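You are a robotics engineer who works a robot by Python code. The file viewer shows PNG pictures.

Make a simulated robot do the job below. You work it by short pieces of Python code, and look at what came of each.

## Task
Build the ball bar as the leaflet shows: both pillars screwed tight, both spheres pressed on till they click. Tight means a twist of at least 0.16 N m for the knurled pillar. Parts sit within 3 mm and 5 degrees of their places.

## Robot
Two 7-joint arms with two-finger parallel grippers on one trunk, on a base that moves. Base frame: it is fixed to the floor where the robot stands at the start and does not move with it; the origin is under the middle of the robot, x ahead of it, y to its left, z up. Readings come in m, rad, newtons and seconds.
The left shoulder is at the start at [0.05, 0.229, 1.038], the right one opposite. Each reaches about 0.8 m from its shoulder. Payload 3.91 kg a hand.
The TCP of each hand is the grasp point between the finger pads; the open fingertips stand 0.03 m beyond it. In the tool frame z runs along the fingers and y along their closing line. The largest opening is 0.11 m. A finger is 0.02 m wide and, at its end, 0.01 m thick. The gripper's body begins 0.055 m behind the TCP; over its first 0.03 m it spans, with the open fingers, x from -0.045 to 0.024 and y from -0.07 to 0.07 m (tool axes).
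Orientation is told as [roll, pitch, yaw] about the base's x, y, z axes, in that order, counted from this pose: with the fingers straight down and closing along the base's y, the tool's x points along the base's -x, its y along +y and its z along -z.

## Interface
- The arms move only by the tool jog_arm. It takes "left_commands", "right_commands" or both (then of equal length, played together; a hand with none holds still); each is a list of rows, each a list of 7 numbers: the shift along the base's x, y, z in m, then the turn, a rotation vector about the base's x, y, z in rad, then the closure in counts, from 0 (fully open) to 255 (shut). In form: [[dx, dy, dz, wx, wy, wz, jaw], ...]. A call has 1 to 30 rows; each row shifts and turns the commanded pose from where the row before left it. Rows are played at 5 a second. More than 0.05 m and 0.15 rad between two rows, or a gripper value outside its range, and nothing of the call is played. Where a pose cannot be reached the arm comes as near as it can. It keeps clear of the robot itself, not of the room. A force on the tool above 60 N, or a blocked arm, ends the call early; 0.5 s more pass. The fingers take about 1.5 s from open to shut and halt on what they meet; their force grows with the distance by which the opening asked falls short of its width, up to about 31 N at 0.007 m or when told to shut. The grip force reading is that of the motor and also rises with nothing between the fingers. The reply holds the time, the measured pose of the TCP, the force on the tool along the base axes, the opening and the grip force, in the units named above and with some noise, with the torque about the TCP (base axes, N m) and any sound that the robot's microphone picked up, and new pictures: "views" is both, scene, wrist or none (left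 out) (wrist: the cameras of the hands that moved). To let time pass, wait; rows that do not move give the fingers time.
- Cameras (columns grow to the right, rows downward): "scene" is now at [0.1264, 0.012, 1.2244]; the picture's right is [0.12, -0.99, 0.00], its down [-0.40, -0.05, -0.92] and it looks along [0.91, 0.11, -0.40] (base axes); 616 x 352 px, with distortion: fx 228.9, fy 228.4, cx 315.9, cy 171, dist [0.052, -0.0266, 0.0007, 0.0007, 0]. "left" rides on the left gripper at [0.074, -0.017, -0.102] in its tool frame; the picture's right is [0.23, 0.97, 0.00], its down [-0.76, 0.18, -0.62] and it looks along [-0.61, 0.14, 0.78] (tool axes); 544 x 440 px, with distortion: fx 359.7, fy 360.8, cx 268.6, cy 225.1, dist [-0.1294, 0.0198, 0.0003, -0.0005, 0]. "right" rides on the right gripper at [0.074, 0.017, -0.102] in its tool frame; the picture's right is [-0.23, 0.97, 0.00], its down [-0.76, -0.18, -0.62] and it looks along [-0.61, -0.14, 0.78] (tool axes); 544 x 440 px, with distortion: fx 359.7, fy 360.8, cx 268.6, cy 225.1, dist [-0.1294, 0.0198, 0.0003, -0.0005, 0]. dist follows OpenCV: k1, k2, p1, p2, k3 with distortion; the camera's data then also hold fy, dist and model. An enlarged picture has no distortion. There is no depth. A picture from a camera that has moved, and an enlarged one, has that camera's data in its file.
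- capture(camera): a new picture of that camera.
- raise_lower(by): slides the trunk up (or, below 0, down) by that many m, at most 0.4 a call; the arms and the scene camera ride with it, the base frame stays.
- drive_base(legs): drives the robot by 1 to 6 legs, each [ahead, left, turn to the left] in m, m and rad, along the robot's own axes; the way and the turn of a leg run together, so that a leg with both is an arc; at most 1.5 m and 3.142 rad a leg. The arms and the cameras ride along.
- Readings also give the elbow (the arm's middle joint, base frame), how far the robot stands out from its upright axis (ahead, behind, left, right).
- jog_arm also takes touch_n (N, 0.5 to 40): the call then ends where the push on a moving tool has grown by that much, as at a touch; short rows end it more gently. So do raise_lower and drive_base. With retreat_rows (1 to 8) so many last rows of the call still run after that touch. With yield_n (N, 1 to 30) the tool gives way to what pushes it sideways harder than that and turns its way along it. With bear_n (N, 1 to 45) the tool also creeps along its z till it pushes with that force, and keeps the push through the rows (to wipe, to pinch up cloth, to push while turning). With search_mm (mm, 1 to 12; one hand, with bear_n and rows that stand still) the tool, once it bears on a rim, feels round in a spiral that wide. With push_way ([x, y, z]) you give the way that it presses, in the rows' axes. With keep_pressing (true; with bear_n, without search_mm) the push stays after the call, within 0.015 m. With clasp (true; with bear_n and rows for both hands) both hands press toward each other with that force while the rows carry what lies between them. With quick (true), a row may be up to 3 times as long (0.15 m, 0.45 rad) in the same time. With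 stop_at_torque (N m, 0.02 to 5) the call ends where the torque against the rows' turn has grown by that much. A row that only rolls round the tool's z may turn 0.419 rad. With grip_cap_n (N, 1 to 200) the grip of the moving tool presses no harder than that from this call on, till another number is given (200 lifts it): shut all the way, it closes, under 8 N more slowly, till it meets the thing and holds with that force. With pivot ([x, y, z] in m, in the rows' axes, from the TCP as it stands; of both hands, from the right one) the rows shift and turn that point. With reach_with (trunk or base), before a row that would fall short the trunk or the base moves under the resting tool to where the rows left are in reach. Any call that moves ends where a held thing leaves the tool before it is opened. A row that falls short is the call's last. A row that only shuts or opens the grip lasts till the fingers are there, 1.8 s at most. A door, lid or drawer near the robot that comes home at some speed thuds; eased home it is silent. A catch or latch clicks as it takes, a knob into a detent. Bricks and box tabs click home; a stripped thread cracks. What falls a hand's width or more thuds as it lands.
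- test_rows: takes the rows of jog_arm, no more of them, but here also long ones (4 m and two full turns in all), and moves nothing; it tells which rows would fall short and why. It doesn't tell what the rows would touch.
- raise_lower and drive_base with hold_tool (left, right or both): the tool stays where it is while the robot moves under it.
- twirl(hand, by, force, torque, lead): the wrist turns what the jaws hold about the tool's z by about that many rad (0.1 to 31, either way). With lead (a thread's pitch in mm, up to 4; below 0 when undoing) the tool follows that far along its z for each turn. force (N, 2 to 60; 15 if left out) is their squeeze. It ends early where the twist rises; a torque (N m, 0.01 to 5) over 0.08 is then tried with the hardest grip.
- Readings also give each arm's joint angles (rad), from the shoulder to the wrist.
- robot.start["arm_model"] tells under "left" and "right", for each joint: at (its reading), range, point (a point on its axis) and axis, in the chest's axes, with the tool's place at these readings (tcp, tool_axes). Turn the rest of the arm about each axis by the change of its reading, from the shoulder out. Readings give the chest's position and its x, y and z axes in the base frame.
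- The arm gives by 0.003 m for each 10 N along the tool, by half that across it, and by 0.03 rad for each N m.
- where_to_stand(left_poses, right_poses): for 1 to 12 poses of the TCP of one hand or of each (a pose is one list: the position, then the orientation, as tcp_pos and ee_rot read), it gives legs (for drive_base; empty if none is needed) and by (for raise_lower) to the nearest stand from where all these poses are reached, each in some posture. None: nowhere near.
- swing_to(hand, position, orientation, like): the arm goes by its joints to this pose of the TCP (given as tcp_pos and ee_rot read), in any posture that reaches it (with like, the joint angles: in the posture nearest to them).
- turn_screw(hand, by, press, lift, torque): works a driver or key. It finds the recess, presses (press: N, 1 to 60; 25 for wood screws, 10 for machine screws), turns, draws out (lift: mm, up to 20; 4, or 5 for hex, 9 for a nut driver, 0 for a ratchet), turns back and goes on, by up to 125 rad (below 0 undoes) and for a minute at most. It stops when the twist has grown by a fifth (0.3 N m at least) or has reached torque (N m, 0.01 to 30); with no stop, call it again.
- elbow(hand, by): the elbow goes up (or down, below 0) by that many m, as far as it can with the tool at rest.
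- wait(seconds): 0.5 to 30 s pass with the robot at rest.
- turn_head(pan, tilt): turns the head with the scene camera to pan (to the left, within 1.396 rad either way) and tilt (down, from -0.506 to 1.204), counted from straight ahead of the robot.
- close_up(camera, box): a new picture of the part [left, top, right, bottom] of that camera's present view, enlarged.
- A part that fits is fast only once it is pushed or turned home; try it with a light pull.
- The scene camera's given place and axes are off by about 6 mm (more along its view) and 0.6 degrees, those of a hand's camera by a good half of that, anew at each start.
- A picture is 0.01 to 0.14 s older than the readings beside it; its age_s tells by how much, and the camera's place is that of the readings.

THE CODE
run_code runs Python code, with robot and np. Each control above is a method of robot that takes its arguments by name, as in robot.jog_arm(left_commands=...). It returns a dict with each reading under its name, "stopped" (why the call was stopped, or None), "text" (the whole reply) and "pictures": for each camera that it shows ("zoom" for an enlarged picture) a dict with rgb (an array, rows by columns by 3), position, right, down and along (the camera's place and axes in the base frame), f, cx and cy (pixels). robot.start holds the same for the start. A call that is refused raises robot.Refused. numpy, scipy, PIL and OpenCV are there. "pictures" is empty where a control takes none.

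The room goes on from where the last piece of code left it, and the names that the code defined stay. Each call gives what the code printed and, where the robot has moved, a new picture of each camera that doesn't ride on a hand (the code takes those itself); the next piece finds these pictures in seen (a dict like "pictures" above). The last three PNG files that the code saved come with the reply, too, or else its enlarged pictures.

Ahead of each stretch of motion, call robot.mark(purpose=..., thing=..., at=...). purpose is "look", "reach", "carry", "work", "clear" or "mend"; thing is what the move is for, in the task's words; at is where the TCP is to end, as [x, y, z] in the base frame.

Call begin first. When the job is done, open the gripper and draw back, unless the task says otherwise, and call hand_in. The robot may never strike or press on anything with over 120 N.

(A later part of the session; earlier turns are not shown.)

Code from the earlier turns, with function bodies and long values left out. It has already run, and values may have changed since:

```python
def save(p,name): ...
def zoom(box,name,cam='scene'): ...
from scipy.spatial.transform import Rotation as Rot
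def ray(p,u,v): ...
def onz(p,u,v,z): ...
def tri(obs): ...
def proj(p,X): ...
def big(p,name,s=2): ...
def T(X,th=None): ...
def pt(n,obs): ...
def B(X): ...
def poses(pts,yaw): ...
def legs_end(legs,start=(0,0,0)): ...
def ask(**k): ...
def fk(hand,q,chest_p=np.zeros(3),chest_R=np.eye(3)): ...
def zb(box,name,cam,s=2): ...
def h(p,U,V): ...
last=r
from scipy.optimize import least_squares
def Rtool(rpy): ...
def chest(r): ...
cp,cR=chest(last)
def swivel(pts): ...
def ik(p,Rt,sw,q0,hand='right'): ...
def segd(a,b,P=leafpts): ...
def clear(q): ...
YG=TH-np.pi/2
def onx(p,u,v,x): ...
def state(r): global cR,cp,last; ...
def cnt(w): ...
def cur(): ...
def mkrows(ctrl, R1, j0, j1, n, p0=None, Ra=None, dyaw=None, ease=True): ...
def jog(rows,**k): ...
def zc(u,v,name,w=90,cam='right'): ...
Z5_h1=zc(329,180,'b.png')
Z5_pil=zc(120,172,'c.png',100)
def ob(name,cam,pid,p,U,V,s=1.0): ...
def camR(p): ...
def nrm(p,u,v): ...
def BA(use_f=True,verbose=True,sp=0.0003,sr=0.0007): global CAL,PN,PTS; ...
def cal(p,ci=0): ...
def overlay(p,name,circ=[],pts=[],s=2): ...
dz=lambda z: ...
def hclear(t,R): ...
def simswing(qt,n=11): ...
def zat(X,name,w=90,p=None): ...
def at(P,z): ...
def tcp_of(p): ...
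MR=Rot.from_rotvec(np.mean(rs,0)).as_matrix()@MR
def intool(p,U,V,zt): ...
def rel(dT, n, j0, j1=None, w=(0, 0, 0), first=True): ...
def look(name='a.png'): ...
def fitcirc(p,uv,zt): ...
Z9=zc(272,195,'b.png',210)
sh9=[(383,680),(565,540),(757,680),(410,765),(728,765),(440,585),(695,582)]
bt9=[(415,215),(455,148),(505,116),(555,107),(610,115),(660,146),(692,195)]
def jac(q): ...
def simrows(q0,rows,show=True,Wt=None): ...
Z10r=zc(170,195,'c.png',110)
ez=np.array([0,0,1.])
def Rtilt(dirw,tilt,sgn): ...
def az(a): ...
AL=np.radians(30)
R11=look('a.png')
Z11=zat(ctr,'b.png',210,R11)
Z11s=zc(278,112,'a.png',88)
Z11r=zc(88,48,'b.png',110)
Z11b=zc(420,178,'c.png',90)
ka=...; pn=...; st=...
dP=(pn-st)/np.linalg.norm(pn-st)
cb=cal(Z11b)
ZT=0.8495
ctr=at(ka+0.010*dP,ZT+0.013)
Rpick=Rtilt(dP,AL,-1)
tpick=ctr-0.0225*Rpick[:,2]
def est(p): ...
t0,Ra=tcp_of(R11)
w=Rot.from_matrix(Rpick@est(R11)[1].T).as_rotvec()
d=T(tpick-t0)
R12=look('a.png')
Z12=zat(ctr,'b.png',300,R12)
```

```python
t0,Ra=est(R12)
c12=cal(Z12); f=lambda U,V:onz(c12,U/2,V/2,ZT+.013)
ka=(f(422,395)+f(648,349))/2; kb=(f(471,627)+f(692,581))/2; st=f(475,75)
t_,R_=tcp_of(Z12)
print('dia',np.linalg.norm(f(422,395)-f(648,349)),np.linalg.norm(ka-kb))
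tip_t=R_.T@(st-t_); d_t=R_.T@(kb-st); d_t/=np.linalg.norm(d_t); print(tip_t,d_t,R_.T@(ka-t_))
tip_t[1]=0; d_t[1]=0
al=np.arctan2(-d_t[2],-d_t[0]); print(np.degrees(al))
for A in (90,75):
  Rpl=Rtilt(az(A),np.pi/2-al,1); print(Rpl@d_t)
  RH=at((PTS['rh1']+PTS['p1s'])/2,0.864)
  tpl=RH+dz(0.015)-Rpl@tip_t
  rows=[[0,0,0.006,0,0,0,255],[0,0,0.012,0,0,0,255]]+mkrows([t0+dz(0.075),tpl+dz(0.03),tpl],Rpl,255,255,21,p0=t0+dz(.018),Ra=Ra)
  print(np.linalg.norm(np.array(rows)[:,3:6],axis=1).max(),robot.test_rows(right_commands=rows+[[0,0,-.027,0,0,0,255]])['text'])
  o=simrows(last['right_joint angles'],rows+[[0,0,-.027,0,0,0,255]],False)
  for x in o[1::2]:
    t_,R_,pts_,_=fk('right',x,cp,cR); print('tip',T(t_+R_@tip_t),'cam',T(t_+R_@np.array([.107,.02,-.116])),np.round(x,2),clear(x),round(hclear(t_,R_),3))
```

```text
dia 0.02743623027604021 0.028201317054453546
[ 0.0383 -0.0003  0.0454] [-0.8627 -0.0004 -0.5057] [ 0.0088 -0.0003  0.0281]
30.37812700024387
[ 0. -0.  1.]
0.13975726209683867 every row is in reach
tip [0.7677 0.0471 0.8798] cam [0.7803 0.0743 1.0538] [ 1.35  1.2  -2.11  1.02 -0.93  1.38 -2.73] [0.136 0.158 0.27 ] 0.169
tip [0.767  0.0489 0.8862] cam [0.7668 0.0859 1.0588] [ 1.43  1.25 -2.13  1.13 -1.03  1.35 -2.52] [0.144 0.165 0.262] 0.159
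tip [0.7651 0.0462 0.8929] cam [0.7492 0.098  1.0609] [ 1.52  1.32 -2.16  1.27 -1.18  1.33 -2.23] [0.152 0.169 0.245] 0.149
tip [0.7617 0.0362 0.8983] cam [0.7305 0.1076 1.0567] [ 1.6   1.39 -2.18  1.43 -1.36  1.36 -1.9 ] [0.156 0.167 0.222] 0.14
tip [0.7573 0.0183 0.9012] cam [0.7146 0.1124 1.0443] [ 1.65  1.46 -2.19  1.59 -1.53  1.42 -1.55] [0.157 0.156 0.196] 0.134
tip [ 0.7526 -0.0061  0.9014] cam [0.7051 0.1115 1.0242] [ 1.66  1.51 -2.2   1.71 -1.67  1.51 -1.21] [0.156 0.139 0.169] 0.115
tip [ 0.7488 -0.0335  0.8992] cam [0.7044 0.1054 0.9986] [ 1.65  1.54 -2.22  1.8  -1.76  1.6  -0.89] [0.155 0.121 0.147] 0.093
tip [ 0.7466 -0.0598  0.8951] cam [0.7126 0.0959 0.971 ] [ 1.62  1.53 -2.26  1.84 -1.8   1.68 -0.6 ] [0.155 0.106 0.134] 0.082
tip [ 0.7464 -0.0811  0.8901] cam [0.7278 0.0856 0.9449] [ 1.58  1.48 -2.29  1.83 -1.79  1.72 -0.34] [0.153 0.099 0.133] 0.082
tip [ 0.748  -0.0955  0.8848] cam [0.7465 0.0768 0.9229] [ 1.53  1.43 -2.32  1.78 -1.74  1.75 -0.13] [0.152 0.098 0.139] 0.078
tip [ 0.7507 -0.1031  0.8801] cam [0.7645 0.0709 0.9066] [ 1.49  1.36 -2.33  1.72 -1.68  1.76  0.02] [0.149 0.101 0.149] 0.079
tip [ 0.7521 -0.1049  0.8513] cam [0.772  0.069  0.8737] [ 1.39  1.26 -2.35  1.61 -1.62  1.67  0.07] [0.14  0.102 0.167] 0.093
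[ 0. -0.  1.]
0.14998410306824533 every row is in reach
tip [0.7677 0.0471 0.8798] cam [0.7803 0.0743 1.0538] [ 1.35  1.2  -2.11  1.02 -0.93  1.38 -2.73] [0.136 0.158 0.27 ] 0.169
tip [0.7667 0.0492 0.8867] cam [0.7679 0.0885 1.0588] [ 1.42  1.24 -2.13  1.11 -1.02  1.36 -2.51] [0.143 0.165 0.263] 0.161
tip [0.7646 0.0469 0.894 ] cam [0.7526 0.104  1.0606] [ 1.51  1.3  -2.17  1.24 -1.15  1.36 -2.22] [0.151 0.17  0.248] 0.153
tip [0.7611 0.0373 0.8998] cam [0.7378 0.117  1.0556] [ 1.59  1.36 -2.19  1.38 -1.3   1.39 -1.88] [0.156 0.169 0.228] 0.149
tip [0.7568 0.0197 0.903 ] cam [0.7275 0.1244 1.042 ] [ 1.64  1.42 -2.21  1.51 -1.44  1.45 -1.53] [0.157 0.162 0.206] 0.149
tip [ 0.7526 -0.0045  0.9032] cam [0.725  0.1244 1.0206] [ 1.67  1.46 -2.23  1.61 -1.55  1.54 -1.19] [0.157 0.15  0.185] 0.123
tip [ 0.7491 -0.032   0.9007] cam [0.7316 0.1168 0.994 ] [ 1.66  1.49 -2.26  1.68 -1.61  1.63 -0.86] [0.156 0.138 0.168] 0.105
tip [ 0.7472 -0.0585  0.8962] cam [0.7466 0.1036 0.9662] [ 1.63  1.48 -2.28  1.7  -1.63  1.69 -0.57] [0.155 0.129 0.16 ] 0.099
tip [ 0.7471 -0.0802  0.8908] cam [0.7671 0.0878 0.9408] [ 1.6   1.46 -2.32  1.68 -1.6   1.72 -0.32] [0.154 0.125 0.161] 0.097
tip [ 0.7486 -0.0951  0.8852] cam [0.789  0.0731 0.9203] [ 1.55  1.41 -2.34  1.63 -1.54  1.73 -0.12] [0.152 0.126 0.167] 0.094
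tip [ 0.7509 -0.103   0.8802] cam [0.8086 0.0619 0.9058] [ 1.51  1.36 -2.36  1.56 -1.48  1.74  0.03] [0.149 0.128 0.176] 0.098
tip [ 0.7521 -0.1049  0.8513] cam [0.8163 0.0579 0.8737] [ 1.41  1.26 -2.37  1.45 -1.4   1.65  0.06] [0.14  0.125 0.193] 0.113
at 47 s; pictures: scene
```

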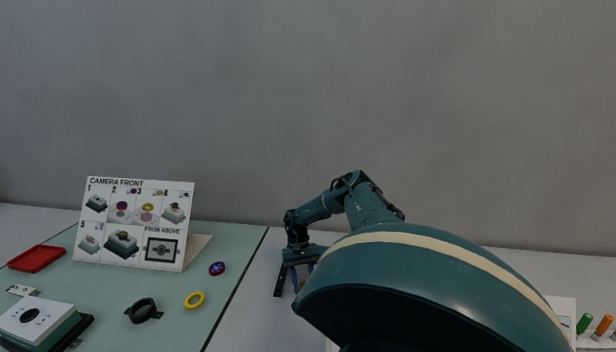

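```python
r=jog([[0,0,0,0,0,0,255]]*2)
assert 0.023<r['right_gripper_width']<0.029
robot.mark(purpose='mend',thing='first pillar, stood back up in its rack',at=[float(v) for v in tpl-dz(0.027)])
rows=[[0,0,0.006,0,0,0,255],[0,0,0.010,0,0,0,255]]+mkrows([t0+dz(0.075),tpl+dz(0.03),tpl],Rpl,255,255,25,p0=t0+dz(.016),Ra=Ra)
r=jog(rows)
R13=look('a.png')
Z13=zat(RH+dz(0.02),'b.png',200,R13)
Z13b=zc(270,165,'c.png',290)
```

```text
t 47.4 stop None | tcpT [0.8193 0.069  0.8823] rot [0.0, 0.531, 0.745] F [1.5, 0.3, 0.0] M [-0.02, -0.01, 0.0] w 0.0256 30.8
   q [ 1.29   1.161 -2.105  0.958 -0.895  1.356 -2.761] sw -0.88 elbowT [ 0.7494 -0.067   1.2347] clear [0.128 0.149 0.279] chest z 1.2803
   extra {'left_mean force': [0.03, -0.41, 0.04], 'right_mean force': [0.25, -0.21, 0.48], "right joints allow a turn about the tool's z of": [5.76, -0.175]}
t 53.2 stop None | tcpT [ 0.7577 -0.0871  0.9344] rot [-0.002, -1.047, -1.497] F [-1.0, 0.3, -0.3] M [0.05, 0.03, 0.03] w 0.0256 30.9
   q [ 1.396  1.351 -2.243  1.529 -1.477  1.768  0.08 ] sw -0.91 elbowT [ 0.7538 -0.121   1.2552] clear [0.144 0.127 0.18 ] chest z 1.2803
   extra {"right joints allow a turn about the tool's z of": [2.793, -2.967]}
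cam tcp [ 0.7572 -0.0878  0.9346] [ 0.0011 -1.0435 -1.4993] fk [ 0.7574 -0.0862  0.9339]
at 53 s; pictures: scene, a.png, b.png, c.png
```

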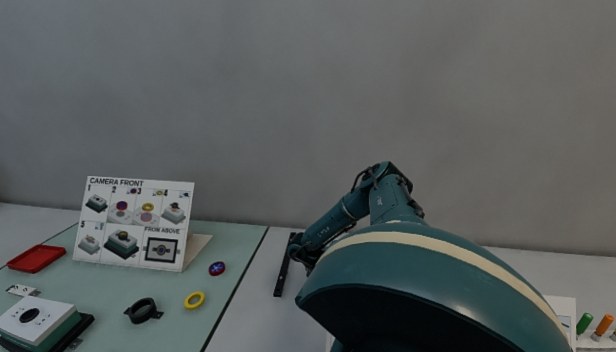

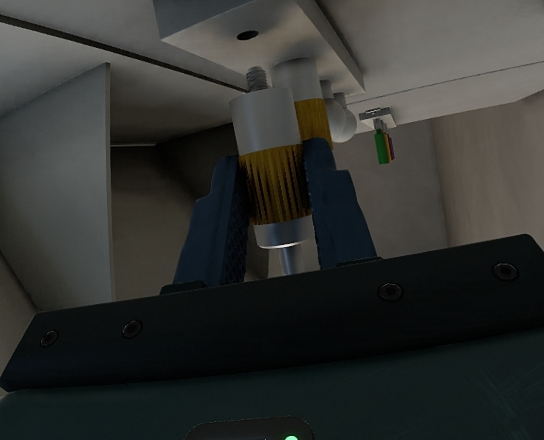

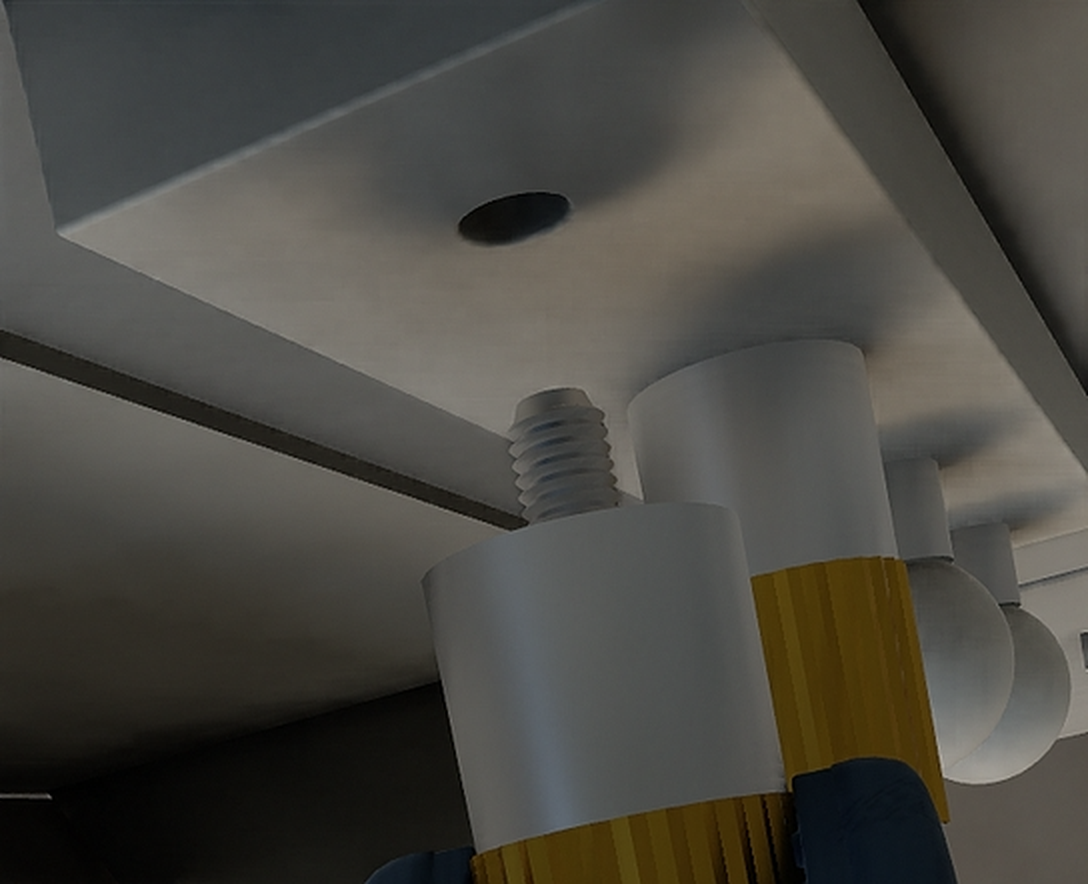

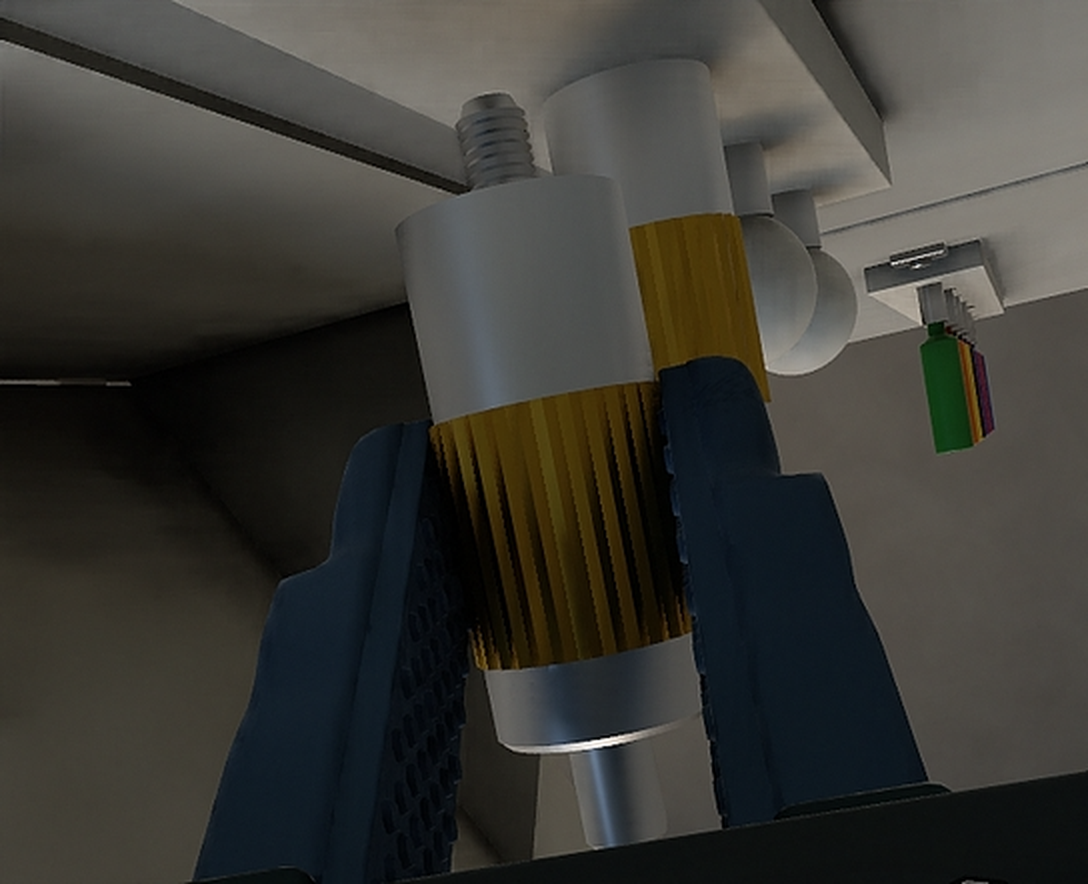

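```python
ob('rh1','R',13,Z13,514.5,218,2);ob('rackd','R',13,Z13,57,233,2)
BA(verbose=False,sp=0.0005,sr=0.001); print(MR@CAL[0,:3],CAL[0,3:],T(PTS['rh1']),T(PTS['p1s']),PN[('R',13)])
def calp(p,pid):
    c=CAL[0]+PN.get(('R',pid),np.zeros(6)); Rm=camR(p); p2=dict(p)
    p2['position']=np.array(p['position'])+Rm@c[:3]; R2_=Rm@Rot.from_rotvec(c[3:]).as_matrix()
    p2['right'],p2['down'],p2['along']=R2_.T; return p2
def cylaxis(p,l1,l2,r1,r2,rad):
    o=p['position']; w=lambda a:ray(p,a[0]/2,a[1]/2)[1]
    n1=np.cross(w(l1),w(l2));n1/=np.linalg.norm(n1); n2=np.cross(w(r1),w(r2));n2/=np.linalg.norm(n2)
    if n1@w(r1)<0:n1=-n1
    if n2@w(l1)<0:n2=-n2
    return lambda z:np.linalg.solve(np.array([n1,n2,ez]),[n1@o+rad,n2@o+rad,z])
def vcyl(p,l,r_,rad):
    o=p['position']; a=ray(p,l[0]/2,l[1]/2)[1][:2]; b=ray(p,r_[0]/2,r_[1]/2)[1][:2]; a/=np.linalg.norm(a); b/=np.linalg.norm(b)
    m=(a+b)/np.linalg.norm(a+b); return np.r_[o[:2]+m*rad/np.sin(np.arccos(a@b)/2),0]
c13=calp(Z13,13); c13b=calp(Z13b,13)
print('held',T(vcyl(c13,(424,595),(740,525),.013)),T(vcyl(c13,(472,845),(783,775),.013)),T(vcyl(c13b,(485,675),(690,640),.013)))
print('p2',T(vcyl(c13,(629,412),(865,357),.013)),T(PTS['p2']))
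t_,R_=tcp_of(R13); print('tip by model',T(t_+R_@tip_t),T(R_@d_t))
o,w=ray(c13,550/2,396/2); s=((PTS['rh1']-o)[:2]@w[:2])/(w[:2]@w[:2]); print('tip on ray',T(o+s*w),T(w))
```

```text
[ 0.0007 -0.0015 -0.0039] [ 0.0001 -0.0075  0.0007] [ 0.7521 -0.1058  0.8652] [ 0.7519 -0.1057  0.9254] [-0.0006 -0.     -0.0001  0.     -0.0003 -0.0002]
held [ 0.7518 -0.1069  0.    ] [ 0.7516 -0.1064  0.    ] [ 0.7476 -0.1148  0.    ]
p2 [ 0.7522 -0.1661  0.    ] [ 0.7517 -0.1659  0.9407]
tip by model [ 0.7522 -0.1071  0.8786] [0.0002 0.003  1.    ]
tip on ray [ 0.7523 -0.1059  0.8787] [-0.337  -0.8968 -0.2867]
at 53 s; pictures: none, as the robot has not moved
```

```python
rows=rel([0.0003,0.0009,-0.010],3,255)+[[0,0,-0.002,0,0,0,255]]*9
r=jog(rows,touch_n=4)
R14=look('a.png')
Z14=zat(RH+dz(0.01),'b.png',200,R14)
```

```text
t 55.1 stop stopped in row 7 (right hand): the force on the tool changed by as much as was asked; the commanded pose now lies on the row's line, as far along as the tool got | tcpT [ 0.7578 -0.0877  0.92  ] rot [-0.001, -1.044, -1.5] F [0.7, -1.1, -0.5] M [0.01, -0.05, 0.02] w 0.0256 30.9
   q [ 1.353  1.316 -2.244  1.491 -1.459  1.726  0.073] sw -0.87 elbowT [ 0.7524 -0.1109  1.25  ] clear [0.14  0.126 0.186] chest z 1.2803
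   extra {"right joints allow a turn about the tool's z of": [2.793, -2.967], 'stopped in row 7 (right hand)': "the force on the tool changed by as much as was asked; the commanded pose now lies on the row's line, as far along as the tool got"}
cam tcp [ 0.757  -0.0872  0.9209] [-0.0054 -1.046  -1.4945] fk [ 0.7568 -0.086   0.9203]
at 55 s; pictures: scene, a.png, b.png
```

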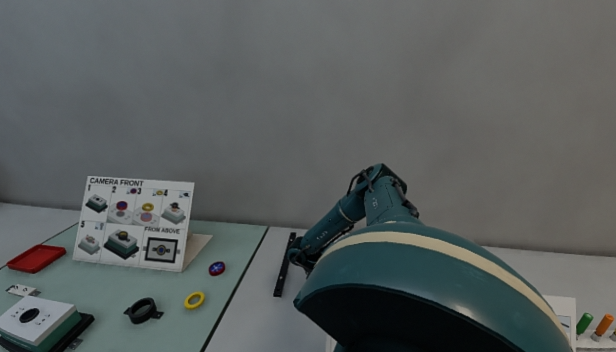

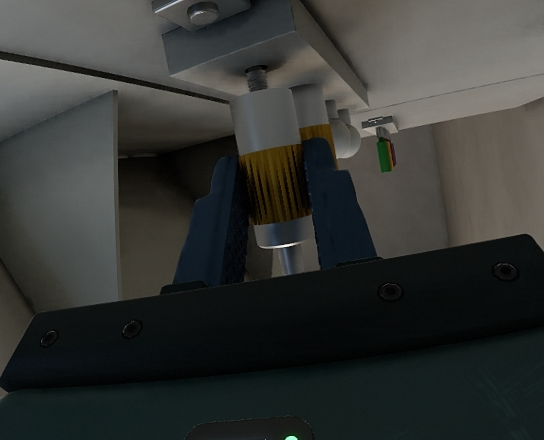

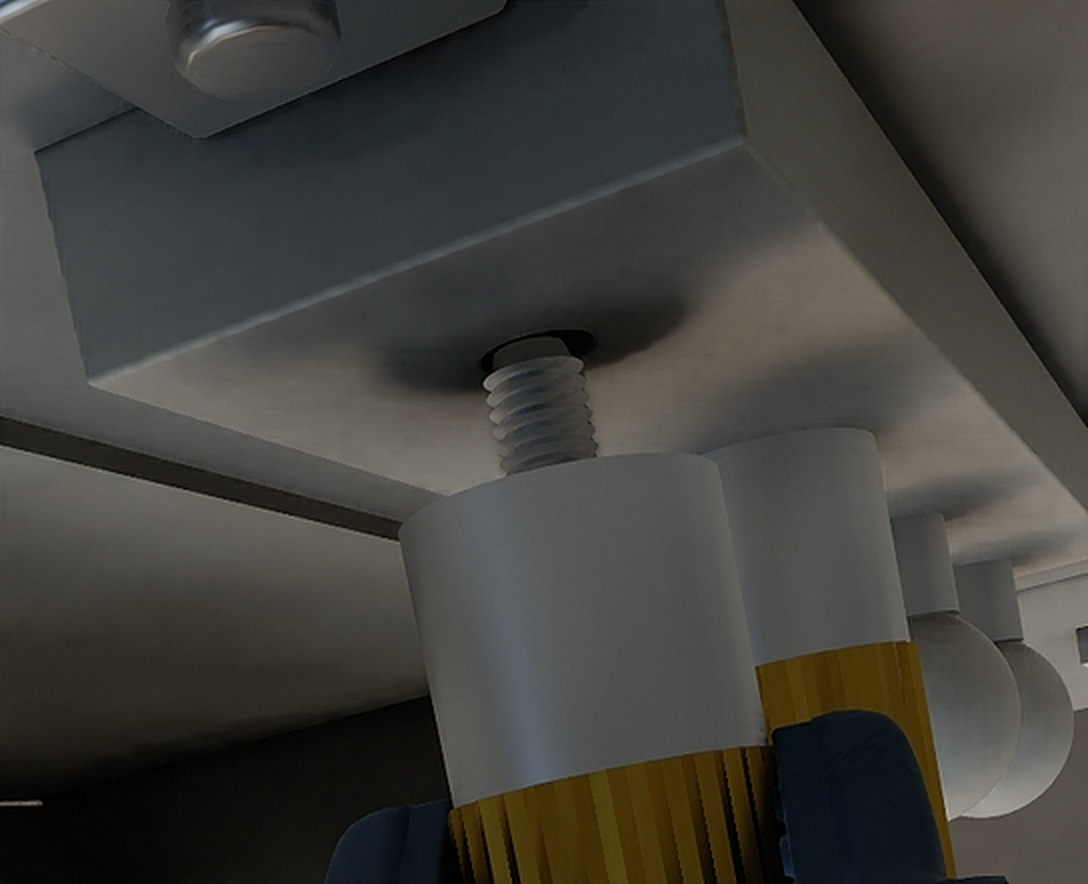

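```python
ob('rh1','R',14,Z14,538,352,3);ob('rackd','R',14,Z14,87,384,2);ob('rackc','R',14,Z14,746,139,2)
BA(verbose=False,sp=0.0005,sr=0.001); print(MR@CAL[0,:3],CAL[0,3:],T(PTS['rh1']),T(PTS['rackc']),T(PTS['rackd']),PN[('R',14)])
c14=calp(Z14,14)
print('held',T(vcyl(c14,(400,545),(720,475),.013)),T(vcyl(c14,(451,797),(764,730),.013)))
o,w=ray(c14,531/2,345/2); print('tip on rack plane',T(o+w*(PTS['rh1'][2]-o[2])/w[2]))
Z14s=zc(256,75,'a.png',88)
```

```text
[ 0.0008 -0.0015 -0.0041] [-0.0002 -0.0071  0.0005] [ 0.7523 -0.1057  0.8655] [ 0.7772 -0.0811  0.8652] [ 0.7275 -0.0809  0.8654] [-0.0006 -0.0002  0.      0.0001 -0.0003 -0.0001]
held [ 0.7514 -0.106   0.    ] [ 0.751  -0.1066  0.    ]
tip on rack plane [ 0.7526 -0.1038  0.8655]
at 55 s; pictures: a.png
```

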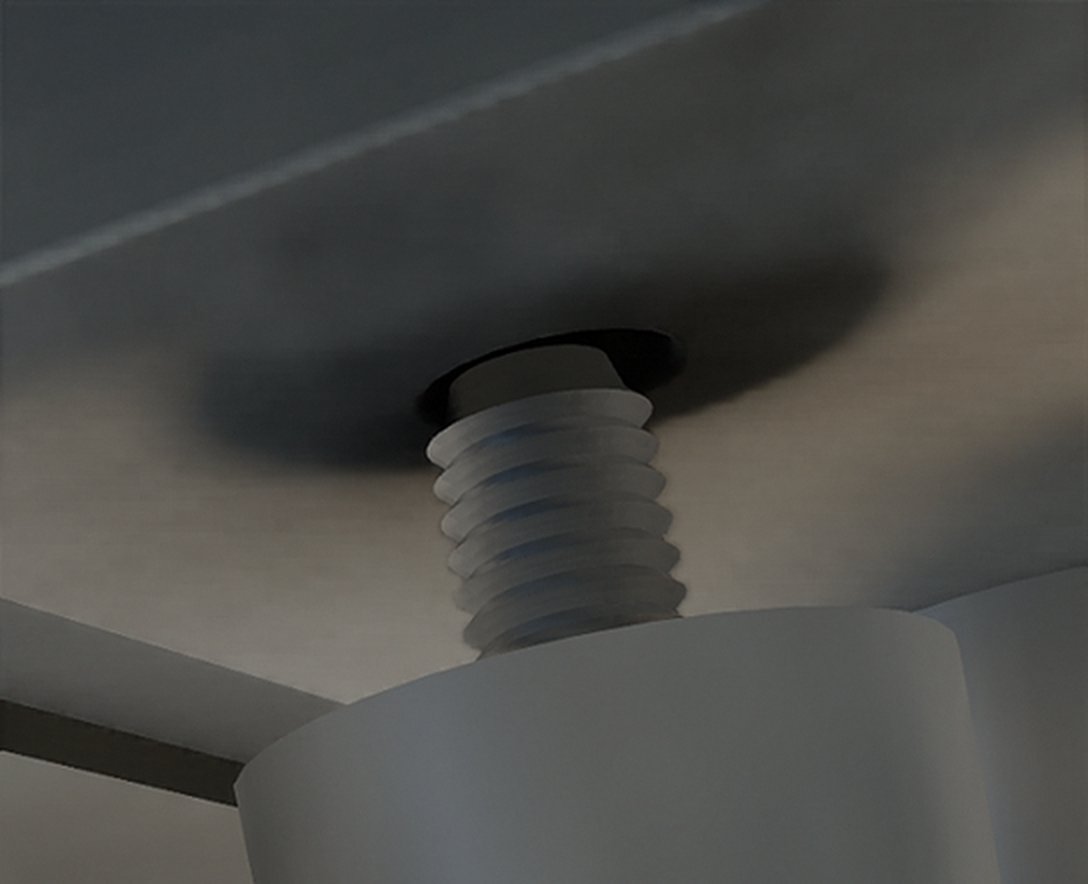

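```python
rows=[list(map(float,B([0.0008,-0.0002,0.0003])))+[0,0,0,255]]+[[0,0,-0.002,0,0,0,255]]*8
r=jog(rows,touch_n=4)
R15=look('a.png')
Z15s=zc(256,75,'b.png',88)
```

```text
t 57.3 stop stopped in row 9 (right hand): the force on the tool changed by as much as was asked; the commanded pose now lies on the row's line, as far along as the tool got | tcpT [ 0.757  -0.0849  0.9095] rot [-0.003, -1.046, -1.498] F [-0.8, 0.0, 0.0] M [0.02, -0.02, 0.02] w 0.0256 31.3
   q [ 1.257  1.293 -2.166  1.45  -1.464  1.712  0.063] sw -0.86 elbowT [ 0.752  -0.1091  1.2413] clear [0.134 0.123 0.192] chest z 1.2817
   extra {"right joints allow a turn about the tool's z of": [2.967, -2.967], 'stopped in row 9 (right hand)': "the force on the tool changed by as much as was asked; the commanded pose now lies on the row's line, as far along as the tool got"}
cam tcp [ 0.7563 -0.0878  0.9094] [-0.0032 -1.0459 -1.4984] fk [ 0.7568 -0.0858  0.9095]
at 57 s; pictures: scene, a.png, b.png
```

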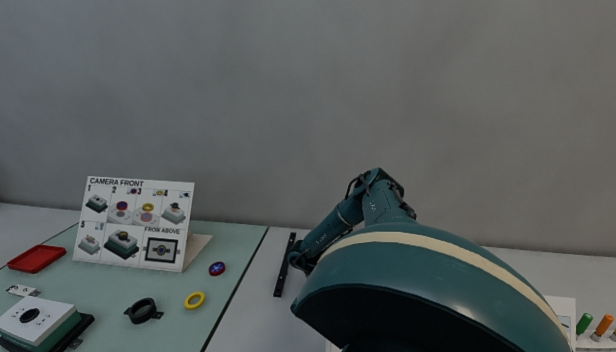

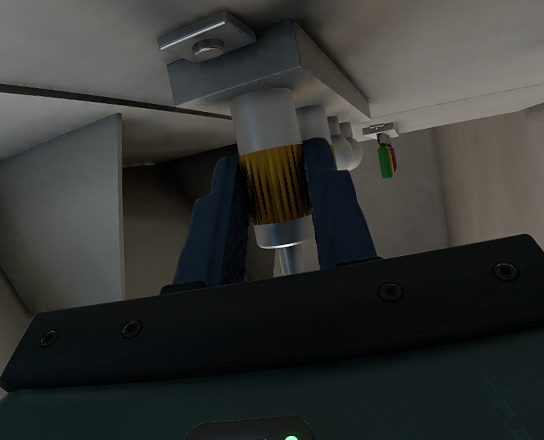

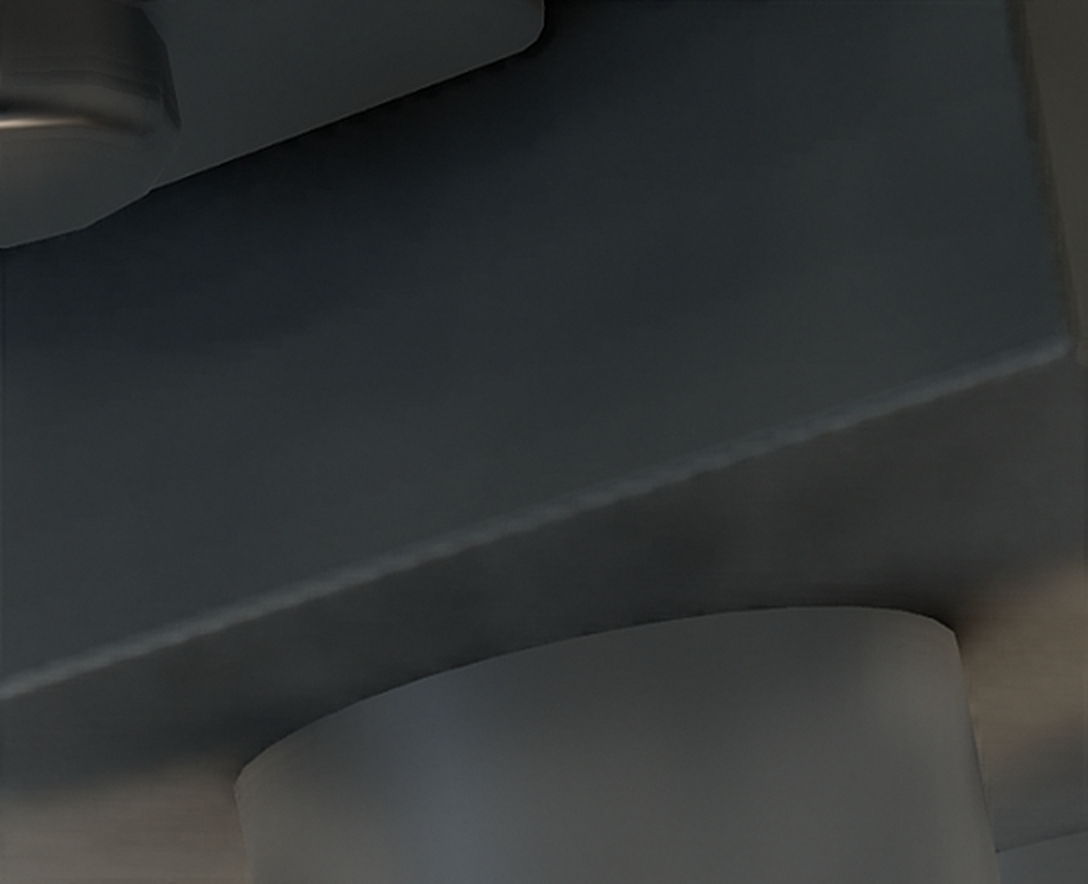

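```python
t0,Ra=est(R15)
Y2=YG-np.radians(15)
G=at((PTS['rh1']+PTS['p1s'])/2,0.909)
rows=[[0,0,0,0,0,0,cnt(0.044)]]+mkrows([G],Rtool([0,0,Y2]),cnt(0.044),cnt(0.044),11,p0=t0,Ra=Ra)
o=simrows(last['right_joint angles'],rows)
assert min(clear(x).min() for x in o)>0.08
robot.mark(purpose='mend',thing='first pillar, gripped anew from above',at=[float(v) for v in G])
r=jog(rows)
R16=look('a.png')
Z16=zc(272,195,'b.png',210)
```

```text
[ 0.7568 -0.0858  0.9095] [ 1.26  1.29 -2.17  1.45 -1.46  1.71  0.06] sw -0.86 ez 1.240 [0.134 0.123 0.192] 0.112 err 0.0000
[ 0.7566 -0.087   0.9095] [ 1.27  1.34 -2.16  1.5  -1.49  1.68  0.07] sw -0.88 ez 1.245 [0.138 0.124 0.188] 0.109 err 0.0000
[ 0.7562 -0.0885  0.9095] [ 1.29  1.4  -2.14  1.56 -1.53  1.62  0.09] sw -0.92 ez 1.252 [0.143 0.124 0.181] 0.105 err 0.0000
[ 0.7558 -0.0903  0.9094] [ 1.32  1.47 -2.13  1.63 -1.57  1.56  0.09] sw -0.95 ez 1.260 [0.148 0.123 0.17 ] 0.101 err 0.0000
[ 0.7554 -0.0923  0.9094] [ 1.33  1.56 -2.12  1.71 -1.62  1.49  0.1 ] sw -0.99 ez 1.267 [0.153 0.121 0.156] 0.096 err 0.0000
[ 0.7549 -0.0944  0.9093] [ 1.35  1.64 -2.1   1.78 -1.67  1.41  0.1 ] sw -1.01 ez 1.273 [0.157 0.117 0.143] 0.092 err 0.0000
[ 0.7543 -0.0966  0.9093] [ 1.35  1.73 -2.09  1.85 -1.72  1.32  0.08] sw -1.03 ez 1.279 [0.162 0.112 0.132] 0.088 err 0.0000
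[ 0.7538 -0.0988  0.9092] [ 1.36  1.82 -2.09  1.91 -1.76  1.22  0.07] sw -1.04 ez 1.284 [0.166 0.107 0.124] 0.086 err 0.0000
[ 0.7534 -0.1008  0.9092] [ 1.37  1.9  -2.1   1.95 -1.8   1.12  0.04] sw -1.04 ez 1.289 [0.169 0.101 0.118] 0.083 err 0.0000
[ 0.753  -0.1026  0.9091] [ 1.37  1.97 -2.11  1.98 -1.82  1.02  0.01] sw -1.04 ez 1.292 [0.172 0.095 0.112] 0.082 err 0.0000
[ 0.7526 -0.1041  0.9091] [ 1.38  2.02 -2.13  2.   -1.84  0.94 -0.02] sw -1.04 ez 1.294 [0.174 0.09  0.107] 0.081 err 0.0000
[ 0.7524 -0.1052  0.9091] [ 1.39  2.06 -2.14  2.01 -1.84  0.88 -0.05] sw -1.03 ez 1.295 [0.176 0.086 0.104] 0.081 err 0.0000
t 60.6 stop None | tcpT [ 0.7521 -0.1056  0.9111] rot [0.0, 0.001, -1.506] F [0.0, 0.4, 0.2] M [0.0, 0.01, -0.03] w 0.0443 0.0
   q [ 1.382  2.065 -2.138  2.014 -1.84   0.873 -0.051] sw -1.03 elbowT [ 0.6682 -0.3174  1.2966] clear [0.177 0.087 0.105] chest z 1.2819
   extra {"right joints allow a turn about the tool's z of": [3.316, -2.967]}
cam tcp [ 0.7518 -0.105   0.9096] [-0.0039  0.003  -1.5067] fk [ 0.7528 -0.1057  0.9097]
at 61 s; pictures: scene, a.png, b.png
```

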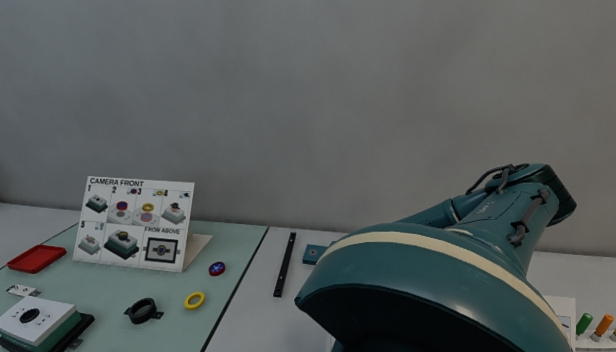

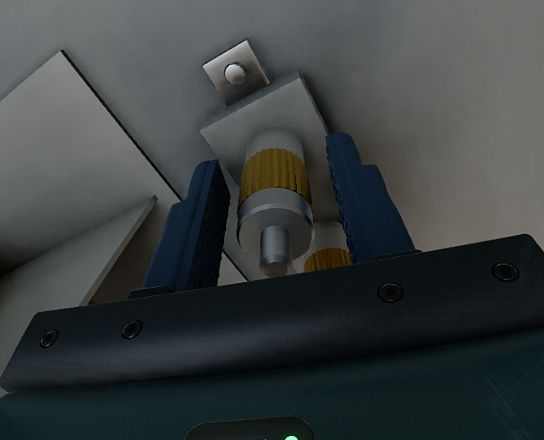

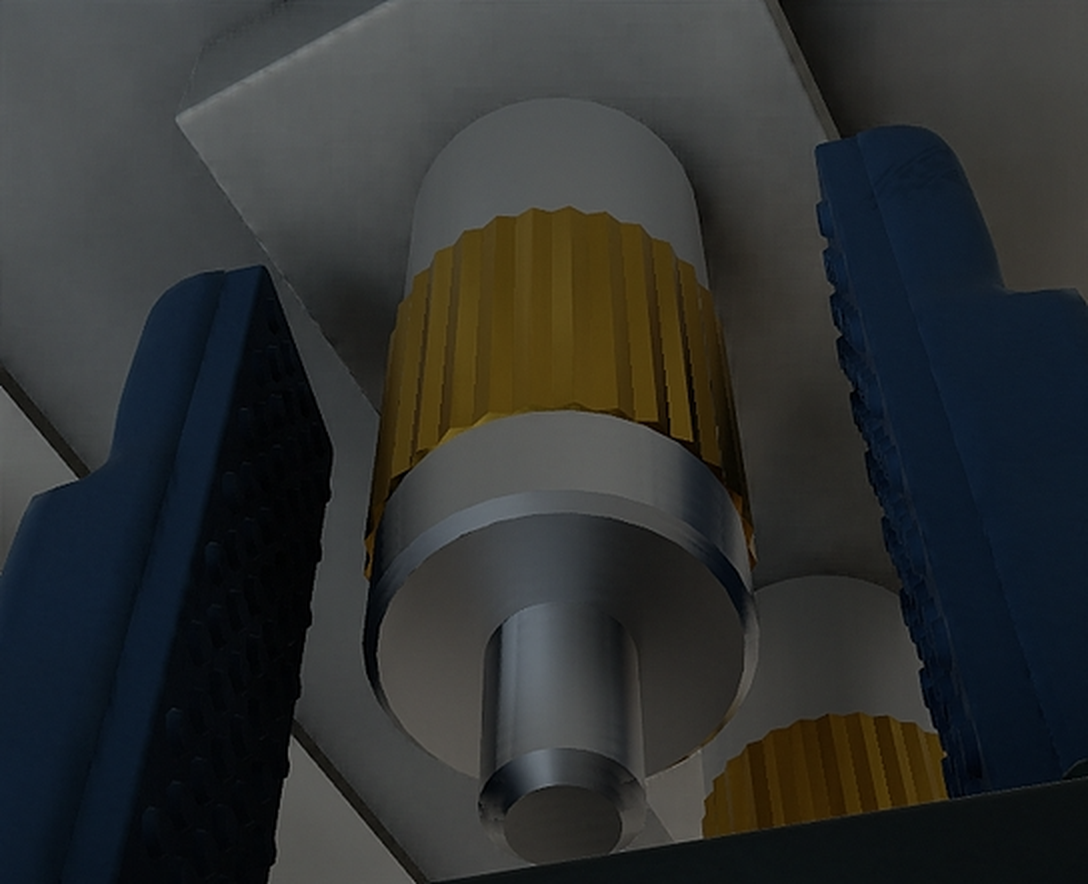

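```python
ob('rackd','R',16,Z16,177,120,2); ob('boltL','R',16,R16,235*2,75*2,0.7)
BA(verbose=False,sp=0.0005,sr=0.001); print(MR@CAL[0,:3],CAL[0,3:],T(PTS['rh1']),T(PTS['h1']),T(PTS['h2']),PN[('R',16)])
def fitpillar(p,sh,bt,top=None):
    def f(x):
        res=[np.linalg.norm(intool(p,U,V,x[2])[:2]-x[:2])-0.012 for U,V in sh]
        res+=[np.linalg.norm(intool(p,U,V,x[2]+0.0597)[:2]-x[:2])-0.0129 for U,V in bt]
        if top: res+=list(intool(p,*top,x[2]-0.015)[:2]-x[:2])
        return np.array(res)*1e3
    s=least_squares(f,[0,0,-0.016],x_scale=1e-3); return s.x,np.round(s.fun,2)
print(fitpillar(Z16,[(378,650),(558,512),(744,645),(405,732),(715,735),(432,557),(685,555)],[(415,205),(455,137),(505,106),(555,97),(610,106),(660,139),(690,185)],(563,825)))
print(fitpillar(Z9,sh9,bt9))
```

```text
[ 0.0007 -0.0015 -0.0042] [ 0.     -0.0071  0.0005] [ 0.7523 -0.1056  0.8656] [0.9559 0.0599 0.8718] [ 0.9417 -0.1996  0.8719] [ 0.0006  0.0002  0.0001 -0.0002  0.0004  0.0001]
(array([-0.0003, -0.0004, -0.0166]), array([-0.1 ,  0.02, -0.16,  0.12,  0.18, -0.2 , -0.44, -0.05, -0.08,
        0.06,  0.11,  0.17,  0.05,  0.04,  0.34,  0.01]))
(array([ 0.0005,  0.0002, -0.0208]), array([-0.4 ,  0.14, -0.13, -0.16,  0.1 , -0.3 , -0.27,  0.08,  0.04,
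        0.2 ,  0.15,  0.13, -0.09, -0.33]))
at 61 s; pictures: none, as the robot has not moved
```

```python
t0,Ra=est(R16)
H1=PTS['h1'].copy()
up=[[0,0,d,0,0,0,255] for d in (0.003,0.005,0.006,0.007)]
rows=up+mkrows([t0+B([0.0,0.0,.05]),t0+B([.09,.06,.05]),at(H1,0.965),at(H1,0.957)],Rtool([0,0,Y2]),255,255,20,p0=t0+dz(.021),Ra=Ra)
o=simrows(last['right_joint angles'],rows+[[0,0,-.04,0,0,0,255]],False)
print(np.min([clear(x) for x in o],0),o[-1],clear(o[-1]),robot.test_rows(right_commands=rows)['text'])
r=jog([[0,0,0,0,0,0,255]]*2)
assert 0.023<r['right_gripper_width']<0.029
robot.mark(purpose='carry',thing='first pillar',at=[float(v) for v in at(H1,0.927)])
r=jog(rows)
R17=look('a.png')
Z17=zc(272,195,'b.png',210)
Z17h=zat(H1,'c.png',110,R17)
```

```text
[0.142 0.087 0.103] [ 1.319   1.3059 -1.9512  0.9065 -1.2078  1.0477 -0.5573] [0.142 0.167 0.316] every row is in reach
t 61.6 stop None | tcpT [ 0.752  -0.1058  0.9114] rot [0.0, 0.001, -1.506] F [-0.8, 0.5, 0.6] M [-0.01, 0.03, -0.02] w 0.026 31.5
   q [ 1.382  2.066 -2.136  2.016 -1.84   0.873 -0.051] sw -1.03 elbowT [ 0.6631 -0.3157  1.2967] clear [0.177 0.087 0.104] chest z 1.2819
   extra {'left_mean force': [-0.25, 0.13, -0.11], 'right_mean force': [0.35, 0.22, 0.03], "right joints allow a turn about the tool's z of": [3.316, -2.967]}
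t 66.7 stop None | tcpT [0.958  0.0595 0.9562] rot [-0.002, 0.001, -1.506] F [-0.2, -0.8, 0.3] M [-0.01, 0.03, -0.01] w 0.026 31.0
   q [ 1.4    1.379 -1.878  0.991 -1.319  1.157 -0.506] sw -1.16 elbowT [ 0.7536 -0.1225  1.2618] clear [0.15  0.176 0.317] chest z 1.2813
   extra {"right joints allow a turn about the tool's z of": [3.491, -2.443]}
cam tcp [0.9564 0.0589 0.9561] [-0.0033  0.001  -1.5079] fk [0.9576 0.06   0.9564]
at 67 s; pictures: scene, a.png, b.png, c.png
```

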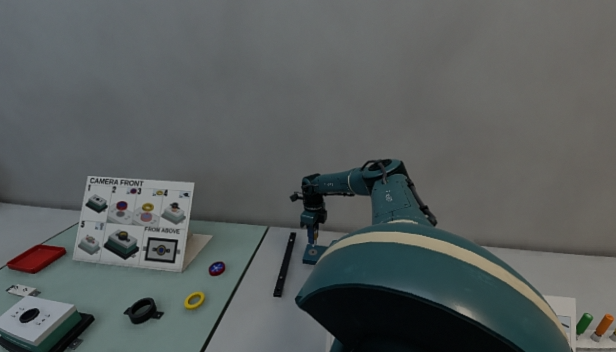

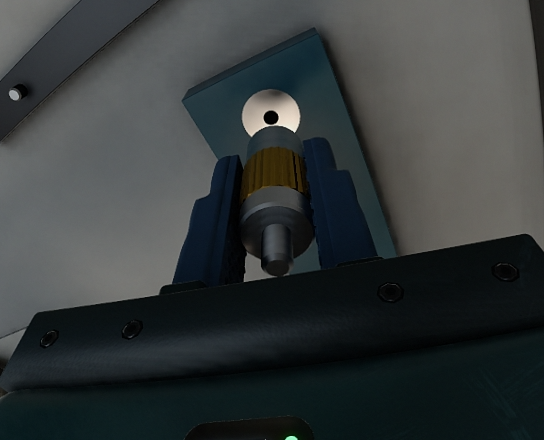

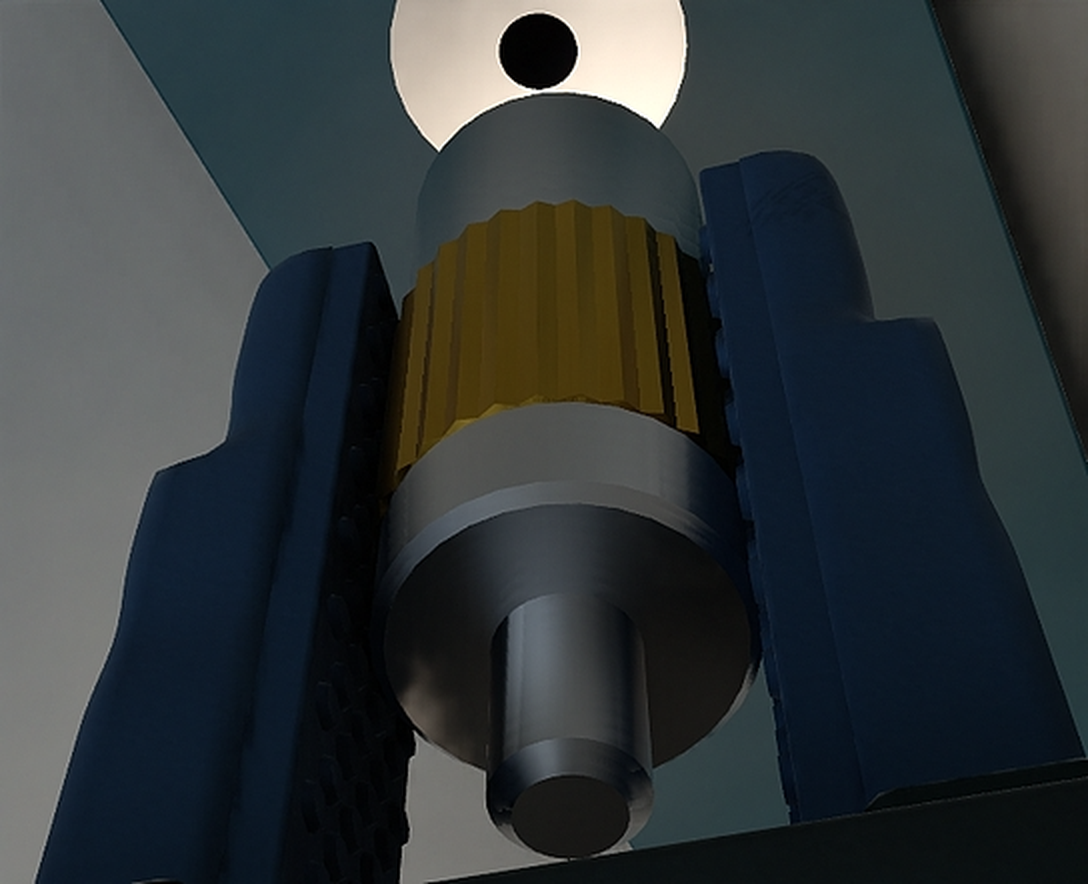

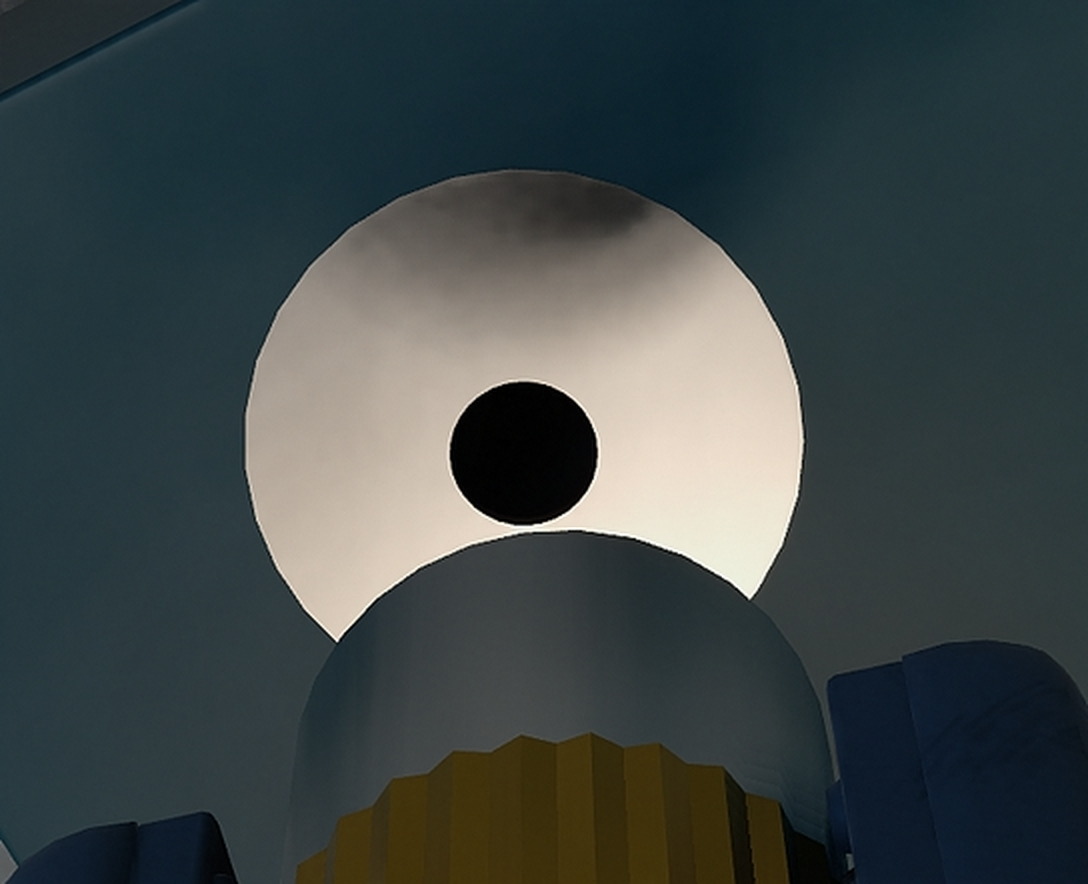

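```python
ob('h1','R',17,Z17h,524,453,2); ob('bc1','R',17,R17,182.3*2,102*2,0.8); ob('bc3','R',17,R17,318*2,34*2,0.8); ob('studA','R',17,R17,15*2,95*2,0.8)
BA(verbose=False,sp=0.0005,sr=0.001); print(MR@CAL[0,:3],CAL[0,3:],T(PTS['rh1']),T(PTS['h1']),T(PTS['h2']),PN[('R',17)])
fp,res=fitpillar(Z17,[(385,640),(565,503),(750,635),(412,722),(722,722),(438,548),(690,545)],[(419,203),(440,148),(505,101),(555,92),(610,100),(660,128),(692,180)],(571,816)); print(fp,res)
disc=[(245,440),(525,169),(804,440),(338,640),(750,599),(350,228),(720,246)]
for zt in (0.083,0.085,0.087): print(zt,intool(Z17h,524,453,zt),fitcirc(Z17h,disc,zt))
print(np.linalg.norm(onz(cal(Z5_h1),389/2,610/2,PTS['h1'][2])-onz(cal(Z5_h1),690/2,588/2,PTS['h1'][2])))
t_,R_=est(R17)
hh=intool(Z17h,524,453,0.0845); tip=np.array([fp[0],fp[1],fp[2]+0.072]); print(T(R_@(hh-tip)))
```

```text
[ 0.0008 -0.0016 -0.004 ] [ 0.0001 -0.0066  0.0002] [ 0.7522 -0.1055  0.8655] [0.9554 0.0602 0.8721] [ 0.9415 -0.1992  0.8719] [ 0.0003 -0.0002  0.      0.0001  0.0003  0.0002]
[-0.      0.     -0.0159] [-0.16 -0.01 -0.11 -0.01  0.09 -0.21 -0.42 -0.1   0.16  0.11  0.04  0.06
  0.15 -0.12  0.19  0.09]
0.083 [ 0.0013 -0.0015  0.083 ] (array([ 0.0013, -0.0015,  0.0159]), np.float64(5.144993326657368e-05))
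0.085 [ 0.0005 -0.0017  0.085 ] (array([ 0.0005, -0.0016,  0.016 ]), np.float64(5.1993625633503515e-05))
0.087 [-0.0003 -0.0019  0.087 ] (array([-0.0003, -0.0018,  0.0162]), np.float64(5.253731321874788e-05))
0.032022916679351546
[-0.0015  0.0012 -0.0284]
at 67 s; pictures: none, as the robot has not moved
```

```python
r=jog(rel([-0.0015,0.0012,-0.024],4,255))
R18=look(None)
Z18h=zc(273,140,'a.png',110)
Z18s=zc(313,247,'b.png',100,'scene')
```

```text
t 67.8 stop None | tcpT [0.9572 0.0609 0.9318] rot [-0.003, 0.003, -1.509] F [-0.7, -0.1, -0.6] M [0.0, -0.01, 0.04] w 0.026 31.4
   q [ 1.328  1.339 -1.887  0.944 -1.267  1.094 -0.529] sw -1.09 elbowT [ 0.7518 -0.1177  1.2515] clear [0.144 0.17  0.316] chest z 1.2813
   extra {"right joints allow a turn about the tool's z of": [3.491, -2.443]}
cam tcp [0.9558 0.0598 0.9313] [-0.0021  0.0037 -1.5086] fk [0.957  0.0603 0.9317]
at 68 s; pictures: scene, a.png, b.png
```

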